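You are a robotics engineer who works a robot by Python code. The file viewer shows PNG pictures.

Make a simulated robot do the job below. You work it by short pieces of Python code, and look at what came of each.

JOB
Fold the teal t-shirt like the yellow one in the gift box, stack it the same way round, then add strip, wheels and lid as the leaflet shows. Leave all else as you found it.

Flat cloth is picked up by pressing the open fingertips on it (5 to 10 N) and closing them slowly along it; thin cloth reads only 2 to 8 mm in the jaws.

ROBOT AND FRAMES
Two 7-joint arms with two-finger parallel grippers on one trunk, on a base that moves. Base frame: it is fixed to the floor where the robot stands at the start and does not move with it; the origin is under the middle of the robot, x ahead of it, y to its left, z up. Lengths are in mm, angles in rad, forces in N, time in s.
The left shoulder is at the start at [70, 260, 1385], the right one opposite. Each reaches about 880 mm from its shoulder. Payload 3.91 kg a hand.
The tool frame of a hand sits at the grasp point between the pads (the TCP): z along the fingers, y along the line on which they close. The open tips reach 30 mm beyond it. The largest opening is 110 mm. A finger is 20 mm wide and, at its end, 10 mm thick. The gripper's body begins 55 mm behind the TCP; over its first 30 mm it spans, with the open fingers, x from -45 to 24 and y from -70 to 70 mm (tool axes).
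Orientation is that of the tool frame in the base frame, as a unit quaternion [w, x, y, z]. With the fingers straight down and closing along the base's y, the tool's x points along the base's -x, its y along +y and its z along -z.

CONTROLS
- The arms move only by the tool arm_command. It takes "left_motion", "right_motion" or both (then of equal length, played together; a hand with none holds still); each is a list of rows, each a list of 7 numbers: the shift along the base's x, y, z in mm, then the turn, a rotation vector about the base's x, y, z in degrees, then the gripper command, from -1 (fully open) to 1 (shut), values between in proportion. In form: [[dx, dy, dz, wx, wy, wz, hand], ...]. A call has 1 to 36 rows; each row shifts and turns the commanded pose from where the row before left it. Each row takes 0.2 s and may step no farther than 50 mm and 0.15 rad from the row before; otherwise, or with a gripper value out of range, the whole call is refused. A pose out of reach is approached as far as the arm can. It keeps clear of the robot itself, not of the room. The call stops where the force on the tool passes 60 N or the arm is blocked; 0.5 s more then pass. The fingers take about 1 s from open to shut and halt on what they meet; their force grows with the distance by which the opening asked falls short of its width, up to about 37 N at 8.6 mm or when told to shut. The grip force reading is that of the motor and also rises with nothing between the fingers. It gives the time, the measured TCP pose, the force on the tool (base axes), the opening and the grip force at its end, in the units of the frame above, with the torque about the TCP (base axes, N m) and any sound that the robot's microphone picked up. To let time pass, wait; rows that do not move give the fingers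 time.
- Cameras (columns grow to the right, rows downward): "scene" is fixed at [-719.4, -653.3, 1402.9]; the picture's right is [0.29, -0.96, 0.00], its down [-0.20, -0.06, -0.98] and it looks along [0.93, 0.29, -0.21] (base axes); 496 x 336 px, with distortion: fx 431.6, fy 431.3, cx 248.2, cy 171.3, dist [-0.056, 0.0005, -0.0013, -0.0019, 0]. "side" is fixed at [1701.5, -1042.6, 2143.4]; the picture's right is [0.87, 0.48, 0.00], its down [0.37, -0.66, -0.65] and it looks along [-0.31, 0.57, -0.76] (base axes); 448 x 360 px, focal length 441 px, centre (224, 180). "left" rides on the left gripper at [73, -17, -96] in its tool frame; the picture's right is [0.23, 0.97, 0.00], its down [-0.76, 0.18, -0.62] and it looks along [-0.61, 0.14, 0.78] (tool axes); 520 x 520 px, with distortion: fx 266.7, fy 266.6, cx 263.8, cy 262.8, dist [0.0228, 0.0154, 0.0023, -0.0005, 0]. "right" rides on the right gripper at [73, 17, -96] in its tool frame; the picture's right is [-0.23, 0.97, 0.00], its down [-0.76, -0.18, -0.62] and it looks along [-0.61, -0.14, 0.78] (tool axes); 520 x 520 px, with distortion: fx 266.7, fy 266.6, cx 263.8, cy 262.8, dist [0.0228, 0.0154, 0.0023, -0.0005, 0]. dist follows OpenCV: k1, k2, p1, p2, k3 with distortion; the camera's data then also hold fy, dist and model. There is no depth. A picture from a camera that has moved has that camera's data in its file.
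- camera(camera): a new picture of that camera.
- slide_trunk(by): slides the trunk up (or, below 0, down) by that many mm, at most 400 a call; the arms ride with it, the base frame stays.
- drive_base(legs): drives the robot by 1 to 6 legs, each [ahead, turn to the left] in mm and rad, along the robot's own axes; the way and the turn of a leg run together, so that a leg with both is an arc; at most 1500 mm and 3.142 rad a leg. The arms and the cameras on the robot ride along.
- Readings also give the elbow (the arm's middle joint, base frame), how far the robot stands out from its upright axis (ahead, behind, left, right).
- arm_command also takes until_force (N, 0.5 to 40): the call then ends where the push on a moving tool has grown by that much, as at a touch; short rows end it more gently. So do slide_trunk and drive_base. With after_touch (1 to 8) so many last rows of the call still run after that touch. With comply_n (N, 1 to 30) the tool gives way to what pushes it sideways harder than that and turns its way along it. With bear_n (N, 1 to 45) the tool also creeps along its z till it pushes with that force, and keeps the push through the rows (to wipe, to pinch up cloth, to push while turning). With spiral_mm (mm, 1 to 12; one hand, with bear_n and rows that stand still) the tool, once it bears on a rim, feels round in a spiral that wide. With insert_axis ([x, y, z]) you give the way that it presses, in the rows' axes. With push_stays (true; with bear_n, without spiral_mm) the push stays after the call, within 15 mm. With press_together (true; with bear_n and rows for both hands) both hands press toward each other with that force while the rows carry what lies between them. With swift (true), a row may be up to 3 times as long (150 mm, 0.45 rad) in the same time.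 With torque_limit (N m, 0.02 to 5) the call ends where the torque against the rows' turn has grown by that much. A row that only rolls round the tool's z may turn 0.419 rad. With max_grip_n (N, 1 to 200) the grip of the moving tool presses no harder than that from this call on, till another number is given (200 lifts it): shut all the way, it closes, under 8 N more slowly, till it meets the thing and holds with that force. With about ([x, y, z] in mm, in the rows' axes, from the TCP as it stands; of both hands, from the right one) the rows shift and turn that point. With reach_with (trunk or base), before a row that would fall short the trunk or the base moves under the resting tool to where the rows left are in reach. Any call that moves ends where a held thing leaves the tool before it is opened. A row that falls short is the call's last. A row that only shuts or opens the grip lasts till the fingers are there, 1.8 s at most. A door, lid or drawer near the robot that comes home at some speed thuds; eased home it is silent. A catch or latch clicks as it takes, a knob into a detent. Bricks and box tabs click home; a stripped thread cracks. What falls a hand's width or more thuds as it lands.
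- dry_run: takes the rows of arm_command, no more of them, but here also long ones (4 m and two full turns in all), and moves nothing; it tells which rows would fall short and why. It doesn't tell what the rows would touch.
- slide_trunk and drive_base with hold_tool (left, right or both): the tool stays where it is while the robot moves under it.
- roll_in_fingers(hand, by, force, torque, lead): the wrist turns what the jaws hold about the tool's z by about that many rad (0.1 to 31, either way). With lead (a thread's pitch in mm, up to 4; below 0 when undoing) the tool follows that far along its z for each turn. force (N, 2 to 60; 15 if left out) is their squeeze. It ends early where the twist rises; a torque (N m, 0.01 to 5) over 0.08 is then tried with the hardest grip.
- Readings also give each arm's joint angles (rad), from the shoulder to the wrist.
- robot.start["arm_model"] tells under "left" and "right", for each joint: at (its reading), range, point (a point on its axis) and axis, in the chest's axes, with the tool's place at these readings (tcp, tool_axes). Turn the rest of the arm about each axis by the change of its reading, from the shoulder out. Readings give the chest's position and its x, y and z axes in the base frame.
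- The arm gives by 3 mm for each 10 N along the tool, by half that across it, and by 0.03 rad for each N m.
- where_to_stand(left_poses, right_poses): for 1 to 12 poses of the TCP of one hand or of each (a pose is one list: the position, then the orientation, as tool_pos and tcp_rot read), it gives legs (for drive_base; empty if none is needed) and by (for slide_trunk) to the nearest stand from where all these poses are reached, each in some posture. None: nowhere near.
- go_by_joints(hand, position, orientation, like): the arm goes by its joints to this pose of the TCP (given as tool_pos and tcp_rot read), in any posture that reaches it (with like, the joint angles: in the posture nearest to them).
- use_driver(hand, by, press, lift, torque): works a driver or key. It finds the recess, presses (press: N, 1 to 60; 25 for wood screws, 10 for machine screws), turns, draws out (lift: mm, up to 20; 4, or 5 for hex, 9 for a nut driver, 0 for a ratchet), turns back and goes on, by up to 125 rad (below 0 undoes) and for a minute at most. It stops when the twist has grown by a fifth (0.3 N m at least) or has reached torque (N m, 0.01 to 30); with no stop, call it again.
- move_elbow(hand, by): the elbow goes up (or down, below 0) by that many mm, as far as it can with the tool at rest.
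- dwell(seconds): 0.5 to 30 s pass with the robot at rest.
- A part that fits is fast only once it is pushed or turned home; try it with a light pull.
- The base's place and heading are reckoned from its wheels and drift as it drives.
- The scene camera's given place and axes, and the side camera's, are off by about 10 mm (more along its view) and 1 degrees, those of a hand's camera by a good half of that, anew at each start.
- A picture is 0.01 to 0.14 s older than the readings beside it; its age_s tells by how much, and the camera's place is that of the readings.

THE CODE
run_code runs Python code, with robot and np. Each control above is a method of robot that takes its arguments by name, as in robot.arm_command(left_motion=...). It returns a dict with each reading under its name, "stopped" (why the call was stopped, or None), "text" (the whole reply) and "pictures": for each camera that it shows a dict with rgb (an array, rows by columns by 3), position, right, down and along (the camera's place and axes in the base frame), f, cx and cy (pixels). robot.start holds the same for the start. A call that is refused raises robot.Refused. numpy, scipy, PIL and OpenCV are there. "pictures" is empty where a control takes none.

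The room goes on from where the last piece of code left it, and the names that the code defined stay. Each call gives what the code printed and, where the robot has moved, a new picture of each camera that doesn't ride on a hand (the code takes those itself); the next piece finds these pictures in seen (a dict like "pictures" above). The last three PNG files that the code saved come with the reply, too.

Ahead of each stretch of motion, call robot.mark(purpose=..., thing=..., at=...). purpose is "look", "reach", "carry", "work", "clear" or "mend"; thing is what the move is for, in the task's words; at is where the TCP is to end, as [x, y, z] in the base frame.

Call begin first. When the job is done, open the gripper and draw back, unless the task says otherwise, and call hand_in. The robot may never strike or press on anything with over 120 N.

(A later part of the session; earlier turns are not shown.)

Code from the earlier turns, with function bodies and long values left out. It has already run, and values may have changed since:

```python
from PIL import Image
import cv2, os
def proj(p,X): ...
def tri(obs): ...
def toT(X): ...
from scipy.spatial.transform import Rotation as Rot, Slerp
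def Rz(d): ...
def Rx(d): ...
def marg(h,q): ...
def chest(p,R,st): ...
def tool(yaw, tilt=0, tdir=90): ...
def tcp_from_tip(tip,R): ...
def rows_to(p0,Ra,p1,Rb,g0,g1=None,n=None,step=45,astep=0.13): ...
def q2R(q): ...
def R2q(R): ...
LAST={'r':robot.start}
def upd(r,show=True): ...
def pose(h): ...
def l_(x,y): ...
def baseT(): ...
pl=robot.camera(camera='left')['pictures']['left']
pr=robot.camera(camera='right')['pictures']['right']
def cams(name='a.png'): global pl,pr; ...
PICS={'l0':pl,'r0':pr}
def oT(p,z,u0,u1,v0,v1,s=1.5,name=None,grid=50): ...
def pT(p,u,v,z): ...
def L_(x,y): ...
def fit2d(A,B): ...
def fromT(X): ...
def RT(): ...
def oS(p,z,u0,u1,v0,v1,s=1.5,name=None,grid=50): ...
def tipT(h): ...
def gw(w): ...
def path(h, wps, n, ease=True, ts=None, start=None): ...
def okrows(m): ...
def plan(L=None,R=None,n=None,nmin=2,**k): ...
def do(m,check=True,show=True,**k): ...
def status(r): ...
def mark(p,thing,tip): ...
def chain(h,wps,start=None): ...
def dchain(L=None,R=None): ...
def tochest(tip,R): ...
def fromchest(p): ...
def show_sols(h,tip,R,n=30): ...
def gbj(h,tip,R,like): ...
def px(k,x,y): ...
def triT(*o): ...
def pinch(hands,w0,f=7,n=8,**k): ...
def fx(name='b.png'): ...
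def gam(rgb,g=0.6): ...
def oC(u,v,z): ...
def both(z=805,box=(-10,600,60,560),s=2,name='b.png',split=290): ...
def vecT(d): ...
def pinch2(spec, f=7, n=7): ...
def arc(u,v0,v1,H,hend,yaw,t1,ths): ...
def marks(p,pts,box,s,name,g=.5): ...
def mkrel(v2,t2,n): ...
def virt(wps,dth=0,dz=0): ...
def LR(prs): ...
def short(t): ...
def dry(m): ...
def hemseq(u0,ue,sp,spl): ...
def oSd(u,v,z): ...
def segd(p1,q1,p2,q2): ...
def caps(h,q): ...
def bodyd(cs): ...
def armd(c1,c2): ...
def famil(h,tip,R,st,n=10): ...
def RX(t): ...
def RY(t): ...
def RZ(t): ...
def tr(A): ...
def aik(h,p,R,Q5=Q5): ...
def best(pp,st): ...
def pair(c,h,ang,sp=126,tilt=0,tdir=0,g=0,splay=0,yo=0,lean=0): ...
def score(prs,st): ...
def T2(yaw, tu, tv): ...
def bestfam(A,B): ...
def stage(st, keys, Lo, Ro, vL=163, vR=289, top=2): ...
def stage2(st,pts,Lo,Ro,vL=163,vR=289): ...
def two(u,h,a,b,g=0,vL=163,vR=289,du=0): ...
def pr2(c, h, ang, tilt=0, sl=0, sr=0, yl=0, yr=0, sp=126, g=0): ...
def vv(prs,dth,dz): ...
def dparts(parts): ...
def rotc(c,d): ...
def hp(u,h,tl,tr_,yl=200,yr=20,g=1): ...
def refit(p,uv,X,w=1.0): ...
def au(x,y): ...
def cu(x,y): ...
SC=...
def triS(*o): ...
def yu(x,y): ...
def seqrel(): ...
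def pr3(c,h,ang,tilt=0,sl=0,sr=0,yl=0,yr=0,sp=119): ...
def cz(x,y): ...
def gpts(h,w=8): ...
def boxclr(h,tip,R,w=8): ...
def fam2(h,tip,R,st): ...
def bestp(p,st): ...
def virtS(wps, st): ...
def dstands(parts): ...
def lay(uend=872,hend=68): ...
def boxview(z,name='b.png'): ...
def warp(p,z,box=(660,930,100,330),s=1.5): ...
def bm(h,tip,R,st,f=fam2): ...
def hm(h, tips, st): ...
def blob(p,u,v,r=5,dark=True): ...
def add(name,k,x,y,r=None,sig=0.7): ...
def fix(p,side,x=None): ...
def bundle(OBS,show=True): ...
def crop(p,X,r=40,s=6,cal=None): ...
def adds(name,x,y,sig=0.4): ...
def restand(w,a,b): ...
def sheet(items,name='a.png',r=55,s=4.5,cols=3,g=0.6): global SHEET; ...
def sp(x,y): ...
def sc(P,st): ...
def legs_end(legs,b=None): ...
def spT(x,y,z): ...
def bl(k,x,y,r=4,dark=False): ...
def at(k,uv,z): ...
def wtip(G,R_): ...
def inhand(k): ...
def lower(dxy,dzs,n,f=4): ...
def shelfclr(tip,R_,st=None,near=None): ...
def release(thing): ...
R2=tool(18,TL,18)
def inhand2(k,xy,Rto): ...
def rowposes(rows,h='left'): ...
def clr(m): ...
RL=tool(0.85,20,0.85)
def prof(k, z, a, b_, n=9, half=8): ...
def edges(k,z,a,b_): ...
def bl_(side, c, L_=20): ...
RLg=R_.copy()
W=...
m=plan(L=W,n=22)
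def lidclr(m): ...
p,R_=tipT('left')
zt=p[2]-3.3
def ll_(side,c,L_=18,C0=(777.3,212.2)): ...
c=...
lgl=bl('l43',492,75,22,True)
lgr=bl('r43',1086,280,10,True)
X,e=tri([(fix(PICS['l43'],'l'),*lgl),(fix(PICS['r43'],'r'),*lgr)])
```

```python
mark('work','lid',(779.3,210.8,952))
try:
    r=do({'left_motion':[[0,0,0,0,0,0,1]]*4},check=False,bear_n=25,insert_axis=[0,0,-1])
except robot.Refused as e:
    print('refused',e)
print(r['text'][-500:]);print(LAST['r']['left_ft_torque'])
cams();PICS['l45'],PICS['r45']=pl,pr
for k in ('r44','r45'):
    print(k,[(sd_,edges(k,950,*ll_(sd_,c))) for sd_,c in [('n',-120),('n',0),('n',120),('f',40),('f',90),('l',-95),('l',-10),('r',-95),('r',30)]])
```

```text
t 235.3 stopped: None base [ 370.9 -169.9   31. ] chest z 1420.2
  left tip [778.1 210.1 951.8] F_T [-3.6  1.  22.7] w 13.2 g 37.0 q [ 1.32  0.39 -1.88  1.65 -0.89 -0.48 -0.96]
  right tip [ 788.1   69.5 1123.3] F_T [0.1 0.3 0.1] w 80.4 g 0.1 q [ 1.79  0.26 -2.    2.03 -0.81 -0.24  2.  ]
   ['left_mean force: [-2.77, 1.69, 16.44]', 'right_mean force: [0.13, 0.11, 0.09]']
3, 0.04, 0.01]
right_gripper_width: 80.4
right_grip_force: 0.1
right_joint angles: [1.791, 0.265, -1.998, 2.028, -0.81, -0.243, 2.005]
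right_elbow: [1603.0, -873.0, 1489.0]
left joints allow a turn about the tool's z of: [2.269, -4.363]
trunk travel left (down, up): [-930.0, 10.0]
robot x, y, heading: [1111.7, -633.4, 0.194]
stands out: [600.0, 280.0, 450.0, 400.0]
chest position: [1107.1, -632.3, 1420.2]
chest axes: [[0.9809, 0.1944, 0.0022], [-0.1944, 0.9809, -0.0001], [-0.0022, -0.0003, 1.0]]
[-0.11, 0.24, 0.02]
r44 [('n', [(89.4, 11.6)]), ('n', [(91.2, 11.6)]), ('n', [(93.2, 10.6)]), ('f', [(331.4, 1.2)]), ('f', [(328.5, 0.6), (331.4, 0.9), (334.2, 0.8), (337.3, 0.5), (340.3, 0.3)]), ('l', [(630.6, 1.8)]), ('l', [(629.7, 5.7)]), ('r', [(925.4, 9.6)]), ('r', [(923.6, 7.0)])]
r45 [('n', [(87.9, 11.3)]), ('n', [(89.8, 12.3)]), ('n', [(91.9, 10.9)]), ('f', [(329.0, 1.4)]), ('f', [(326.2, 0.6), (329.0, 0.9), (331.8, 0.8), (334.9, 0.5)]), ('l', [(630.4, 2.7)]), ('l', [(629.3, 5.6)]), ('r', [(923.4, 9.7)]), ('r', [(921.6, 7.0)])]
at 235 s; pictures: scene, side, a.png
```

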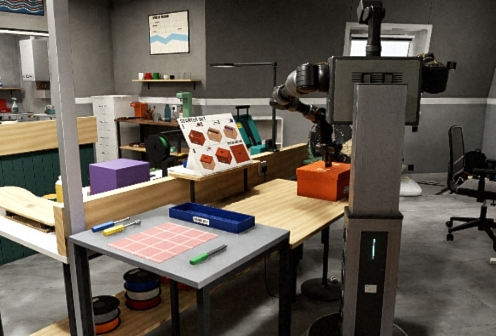

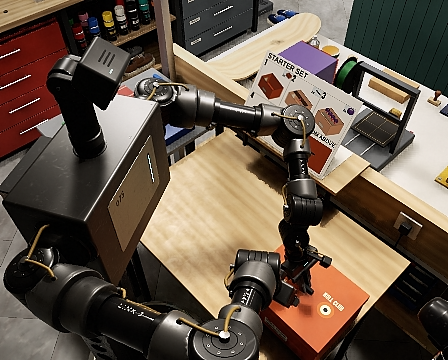

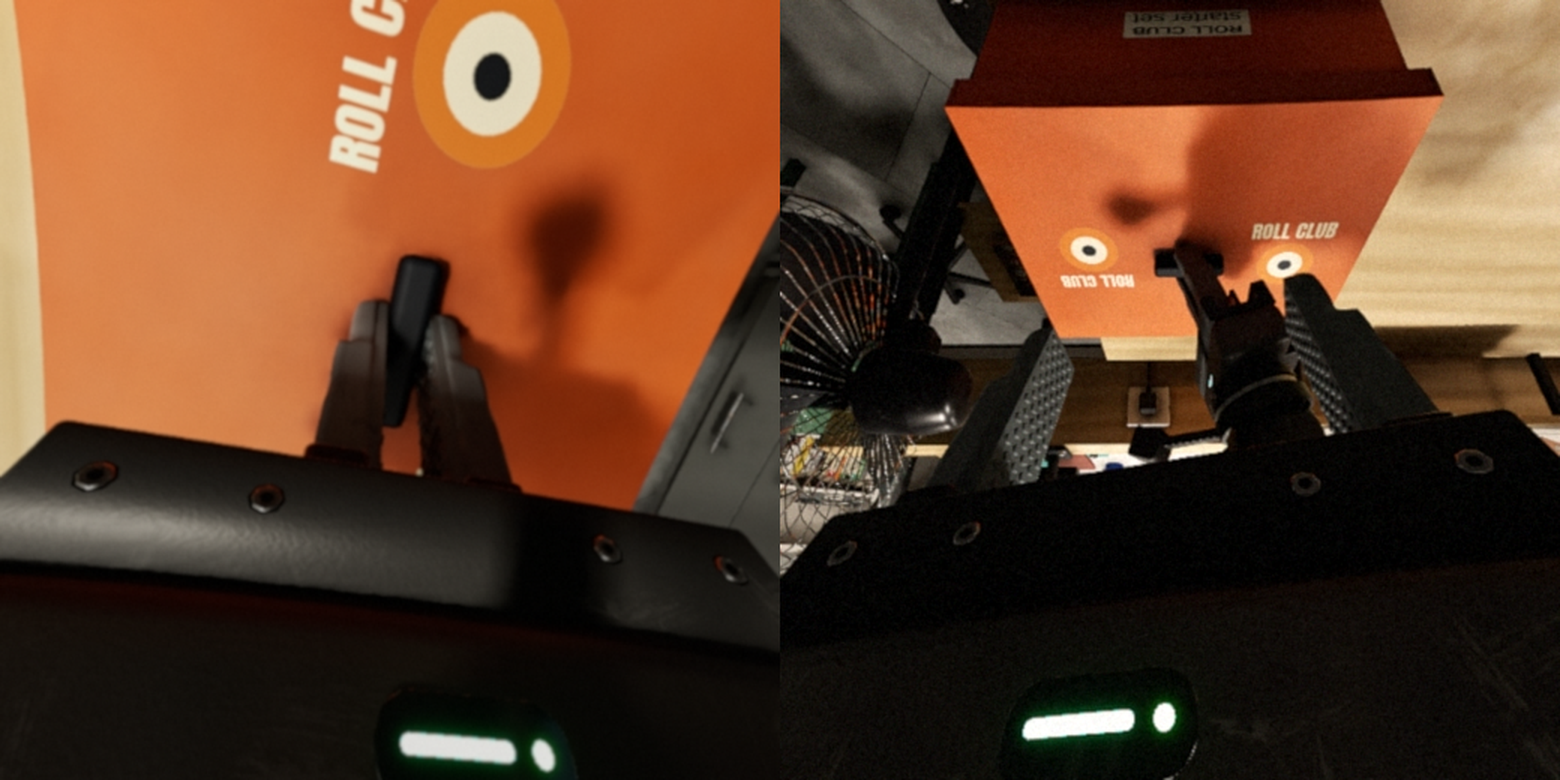

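```python
c=robot.camera(camera='left');print({k:v for k,v in c.items() if k not in('pictures','text')});print(c['text'][:600])
print(toT(c['pictures']['left']['position']),toT(PICS['l45']['position']),toT(PICS['l44']['position']))
```

```text
{'stopped': None, 'taken': ''}
taken
[ 802.741  227.696 1095.6  ] [ 802.741  227.696 1095.6  ] [ 804.638  227.745 1096.9  ]
at 235 s; pictures: none, as the robot has not moved
```

```python
mark('clear','lid',(779,211,953))
r=do({'left_motion':[list(np.array(vecT([0,0,2.5])))+[0,0,0,1]]},check=False)
Fz=LAST['r']['left_wrist_force'][2];z=tipT('left')[0][2];print(Fz,z)
if z<953.2:
    up_=float(np.clip((Fz-4)*0.28,0,5))
    rows=([[0,0,up_,0,0,0,1]] if up_>0.8 else [])+[[0,0,0,0,0,0,gw(40)]]
    r=do({'left_motion':rows},check=False)
    cams();PICS['l46'],PICS['r46']=pl,pr
```

```text
t 235.9 stopped: None base [ 371.  -169.9   31. ] chest z 1419.9
  left tip [777.9 210.3 952. ] F_T [-4.6  0.7 19. ] w 13.2 g 37.4 q [ 1.32  0.4  -1.88  1.66 -0.89 -0.48 -0.96]
  right tip [ 789.    70.  1123.2] F_T [ 0.6 -0.1  0.3] w 80.4 g 0.0 q [ 1.79  0.26 -2.    2.03 -0.81 -0.24  2.  ]
19.0 952.0180927609364
t 236.9 stopped: None base [ 371.  -169.9   31. ] chest z 1420.0
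  left tip [779.1 213.7 952.6] F_T [-1.3  5.7 10.7] w 39.5 g 0.1 q [ 1.33  0.4  -1.88  1.66 -0.9  -0.48 -0.95]
  right tip [ 789.7   70.9 1122.8] F_T [0.1 0.  0.1] w 80.4 g 0.0 q [ 1.79  0.26 -2.    2.03 -0.81 -0.24  2.  ]
at 237 s; pictures: scene, side, a.png
```

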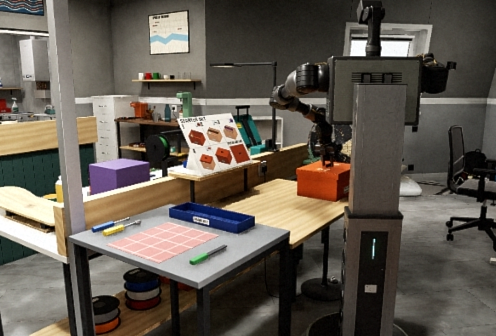

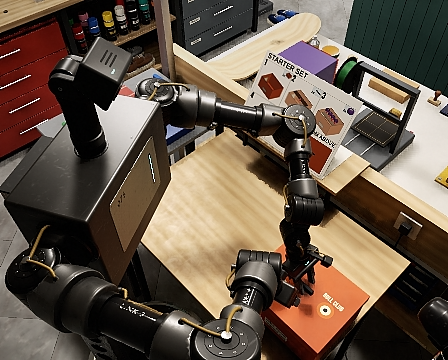

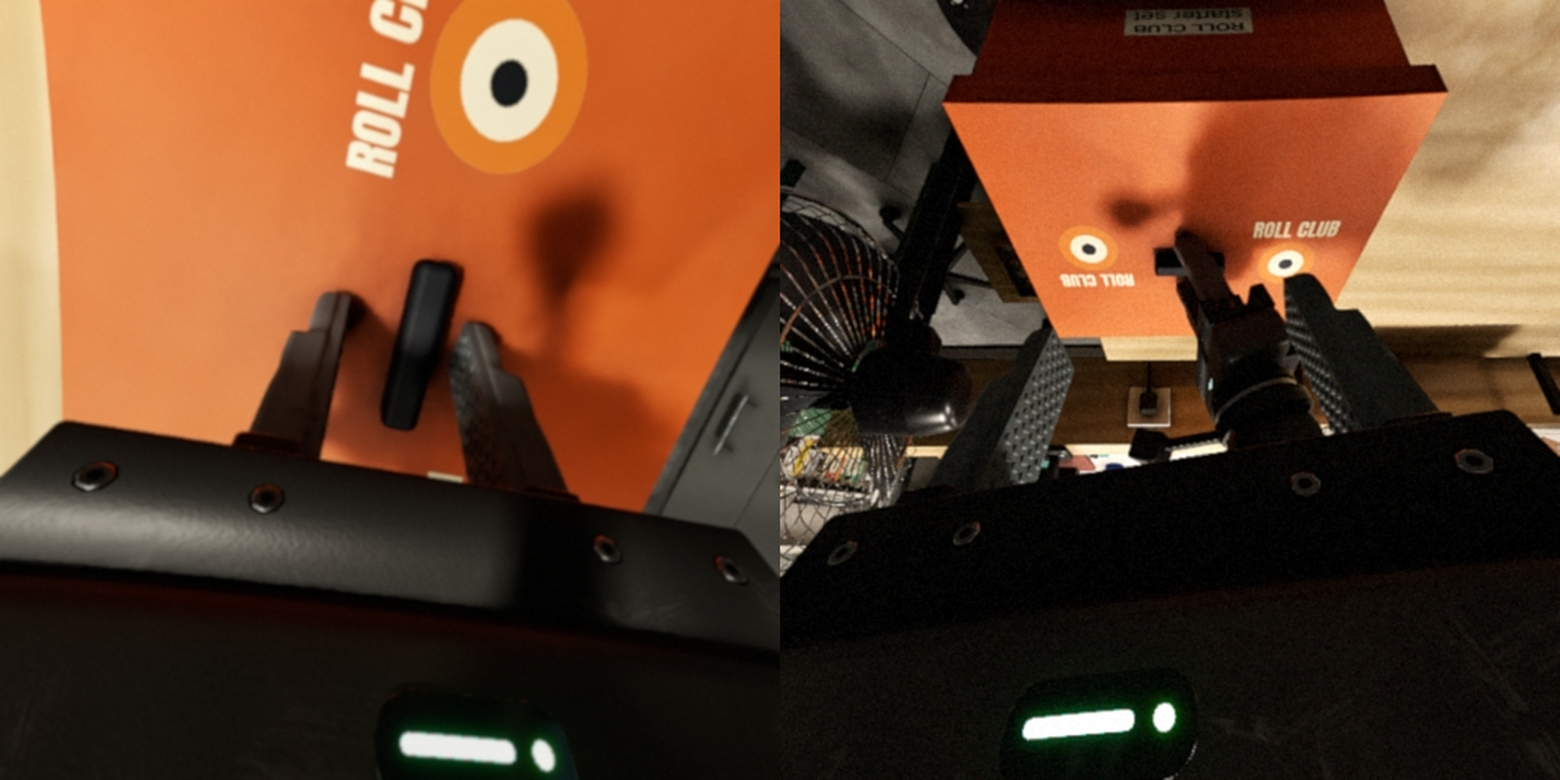

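```python
for k in ('r44','r45','r46'):
    print(k,[(sd_,max(edges(k,949,*ll_(sd_,c)),key=lambda e:e[1])[0]) for sd_,c in [('n',-120),('n',0),('n',120),('f',40),('l',-95),('l',-10),('r',-95),('r',30)]])
# the label on the box's near wall, matched between pictures on the wall's plane
def wallview(k,v0=97.2,s=3):
    p=fix(PICS[k],'r');us=np.arange(720,840,1/s);zs=np.arange(900,830,-1/s);U,Z=np.meshgrid(us,zs)
    X=np.array([fromT([u,v0+(u-777)*.0145,z]) for u,z in zip(U.ravel(),Z.ravel())]);uv=proj(p,X).astype('f4')
    return cv2.remap(p['rgb'],uv[:,0].reshape(U.shape),uv[:,1].reshape(U.shape),cv2.INTER_CUBIC)
V={k:wallview(k) for k in ('r22','r40','r44','r45','r46')}
for k in V:
    w=np.eye(2,3,dtype='f4');cc,w=cv2.findTransformECC(V['r22'].mean(2).astype('f4'),V[k].mean(2).astype('f4'),w,cv2.MOTION_TRANSLATION);print(k,'du',round(w[0,2]/3,2),'dz',round(-w[1,2]/3,2),round(cc,2))
Image.fromarray(gam(np.hstack(list(V.values())[:4]),.5)).save('a.png')
print('L',[(k,[max(edges(k,949,*ll_(sd_,c)),key=lambda e:e[1])[0] for sd_,c in [('n',40),('f',35)]]) for k in ('l44','l45','l46')])
sheet([('r46',[635,92,935]),('r46',[924,96,935])],'b.png',r=35,s=10,cols=2,g=0.5)
```

```text
r44 [('n', 89.9), ('n', 91.8), ('n', 93.7), ('f', 332.9), ('l', 629.9), ('l', 629.1), ('r', 926.0), ('r', 924.1)]
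r45 [('n', 88.5), ('n', 90.4), ('n', 92.4), ('f', 330.5), ('l', 629.8), ('l', 628.7), ('r', 924.0), ('r', 922.1)]
r46 [('n', 87.5), ('n', 89.2), ('n', 90.9), ('f', 330.0), ('l', 629.8), ('l', 629.2), ('r', 924.9), ('r', 923.3)]
r22 du 0.0 dz -0.0 1.0
r40 du -0.04 dz 0.02 0.97
r44 du -0.02 dz -0.18 0.95
r45 du -0.06 dz -0.8 0.95
r46 du 0.17 dz -1.79 0.96
L [('l44', [90.9, 332.4]), ('l45', [91.7, 331.0]), ('l46', [89.5, 329.8])]
at 237 s; pictures: a.png, b.png
```

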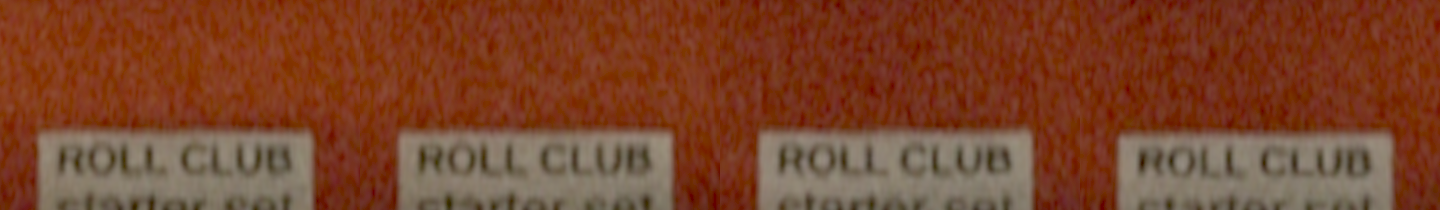

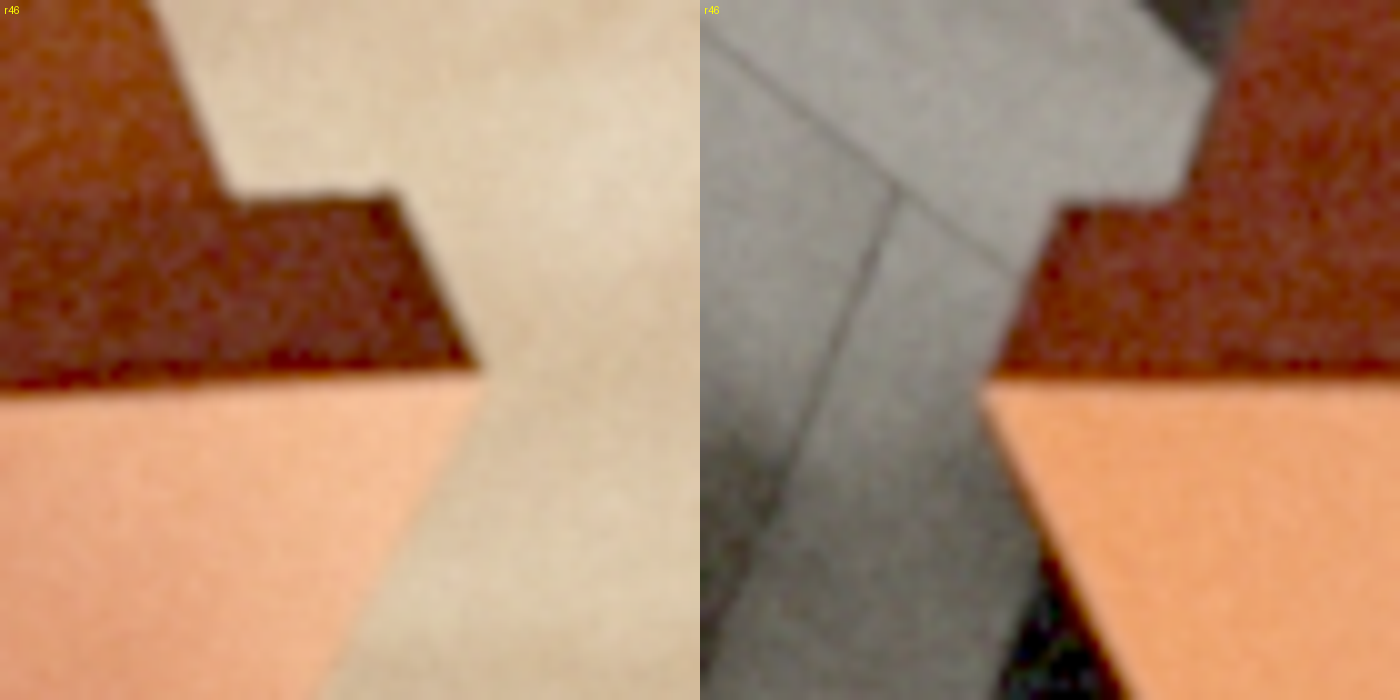

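```python
mark('clear','lid',(715,235,1075))
first=[list(np.array(vecT([0,3.5,3])))+[0,0,0,gw(40)],list(np.array(vecT([0,0.5,9])))+[0,0,0,gw(40)]]
p,R_=tipT('left')
rows=path('left',[((776,215,990),R_,gw(55)),((715,235,1075),R_,gw(100))],6,start=(np.array([779,214.5,957.]),R_,gw(40)))
r=do({'left_motion':first+rows})
cams();PICS['l47'],PICS['r47']=pl,pr
for k in ('r47','l47'):
    print(k,[(sd_,[e for e in edges(k,949.5,*ll_(sd_,c)) if e[1]>2]) for sd_,c in [('n',-100),('n',0),('n',60),('f',-40),('f',40),('l',-95),('l',-10),('r',-95),('r',30)]])
V['r47']=wallview('r47');w=np.eye(2,3,dtype='f4');cc,w=cv2.findTransformECC(V['r22'].mean(2).astype('f4'),V['r47'].mean(2).astype('f4'),w,cv2.MOTION_TRANSLATION);print(w[:,2]/3)
s_,c_=fx()
a=Image.fromarray(robot.start['pictures']['side']['rgb']);b_=Image.fromarray(s_['rgb']);c1=Image.fromarray(robot.start['pictures']['scene']['rgb']);c2=Image.fromarray(c_['rgb'])
im=Image.new('RGB',(992,696));im.paste(a,(0,0));im.paste(b_,(496,0));im.paste(c1,(0,360));im.paste(c2,(496,360));im.resize((1686,1183),Image.LANCZOS).save('c.png')
```

```text
dry: 8 rows; every row is in reach
t 238.9 stopped: None base [ 371.  -169.9   31. ] chest z 1418.5
  left tip [ 715.1  235.5 1078.3] F_T [-0.2 -0.7 -0.2] w 100.0 g 0.1 q [ 1.57  0.59 -1.81  2.08 -1.15 -0.39 -0.66]
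  right tip [ 790.1   70.7 1122.8] F_T [ 0.2  0.1 -0.1] w 80.4 g 0.1 q [ 1.79  0.26 -2.    2.03 -0.81 -0.24  2.01]
r47 [('n', [(88.3, 9.2)]), ('n', [(89.6, 13.7)]), ('n', [(90.4, 12.2)]), ('f', []), ('f', []), ('l', [(630.1, 7.6)]), ('l', [(628.9, 2.8)]), ('r', [(925.3, 9.4)]), ('r', [(923.7, 7.1)])]
l47 [('n', []), ('n', [(88.2, 3.3)]), ('n', [(89.3, 3.6)]), ('f', [(328.8, 4.3)]), ('f', [(329.8, 5.6)]), ('l', [(630.6, 2.6)]), ('l', [(629.5, 2.6)]), ('r', []), ('r', [])]
[0.312 1.073]
at 239 s; pictures: scene, side, a.png, b.png, c.png
```

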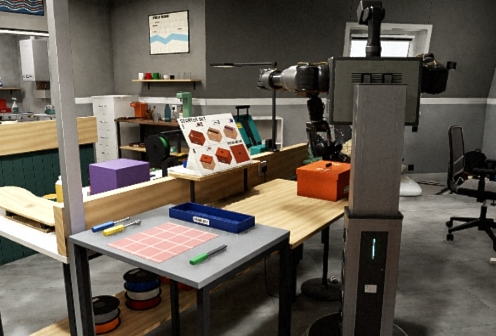

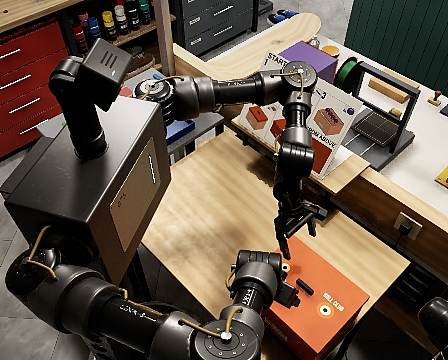

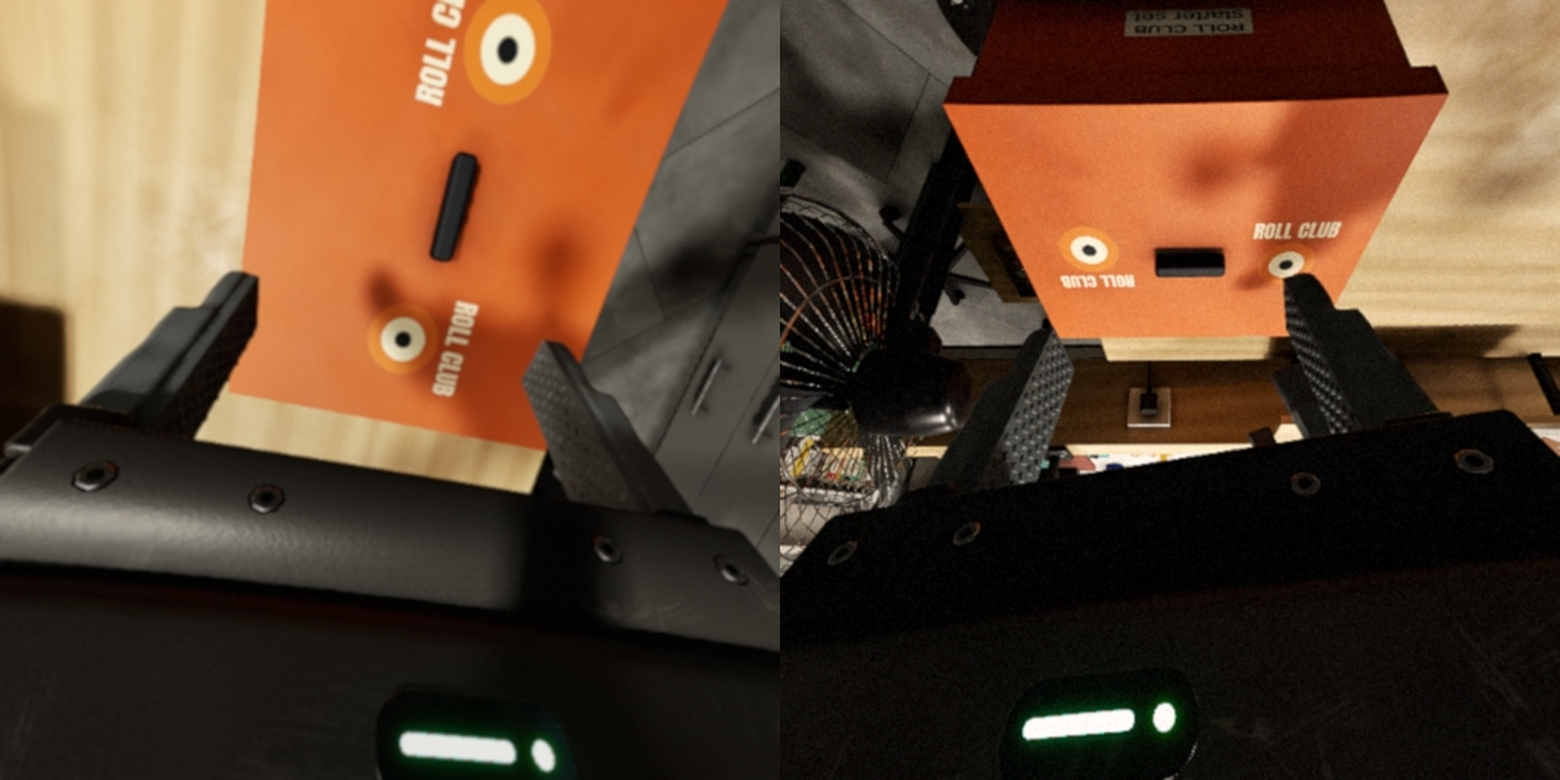

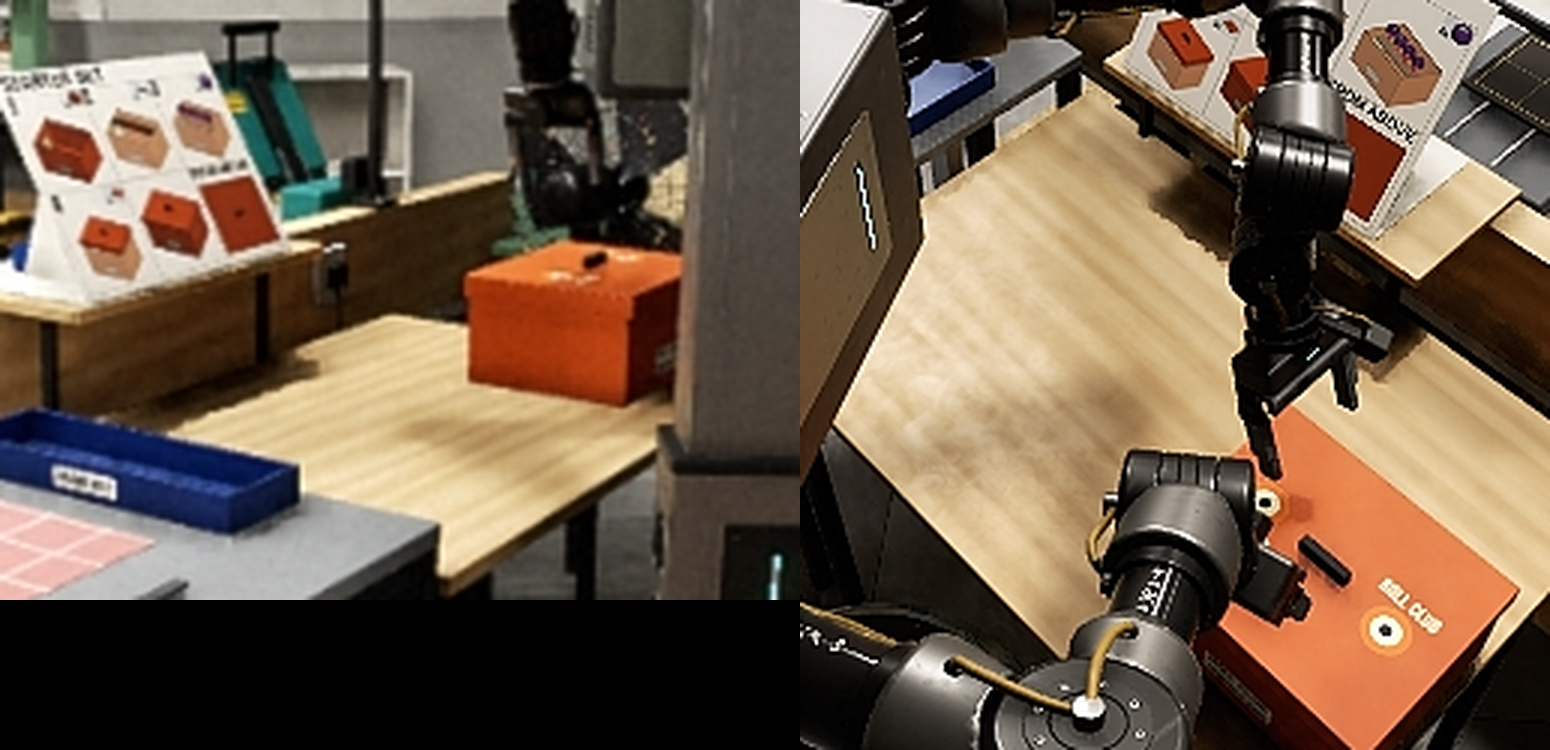

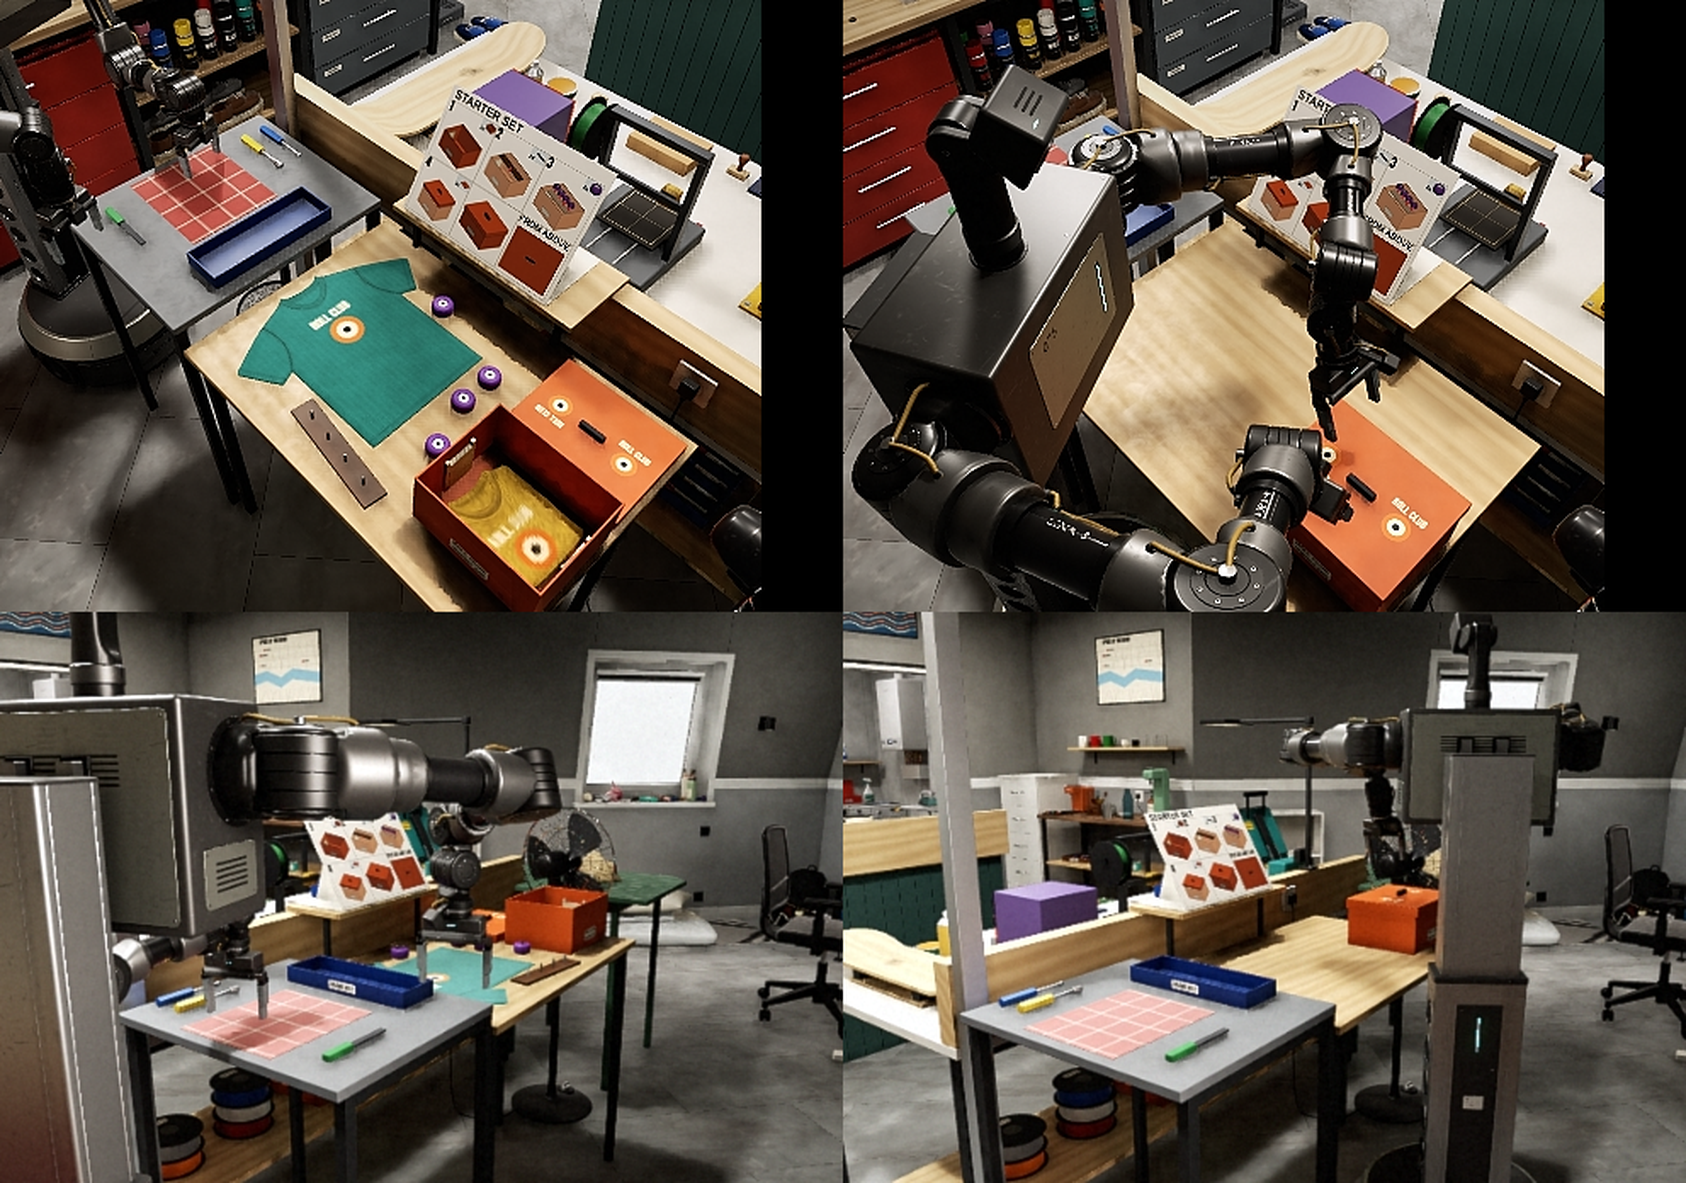

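Request:
hand_in()

```text
Handed in.
```

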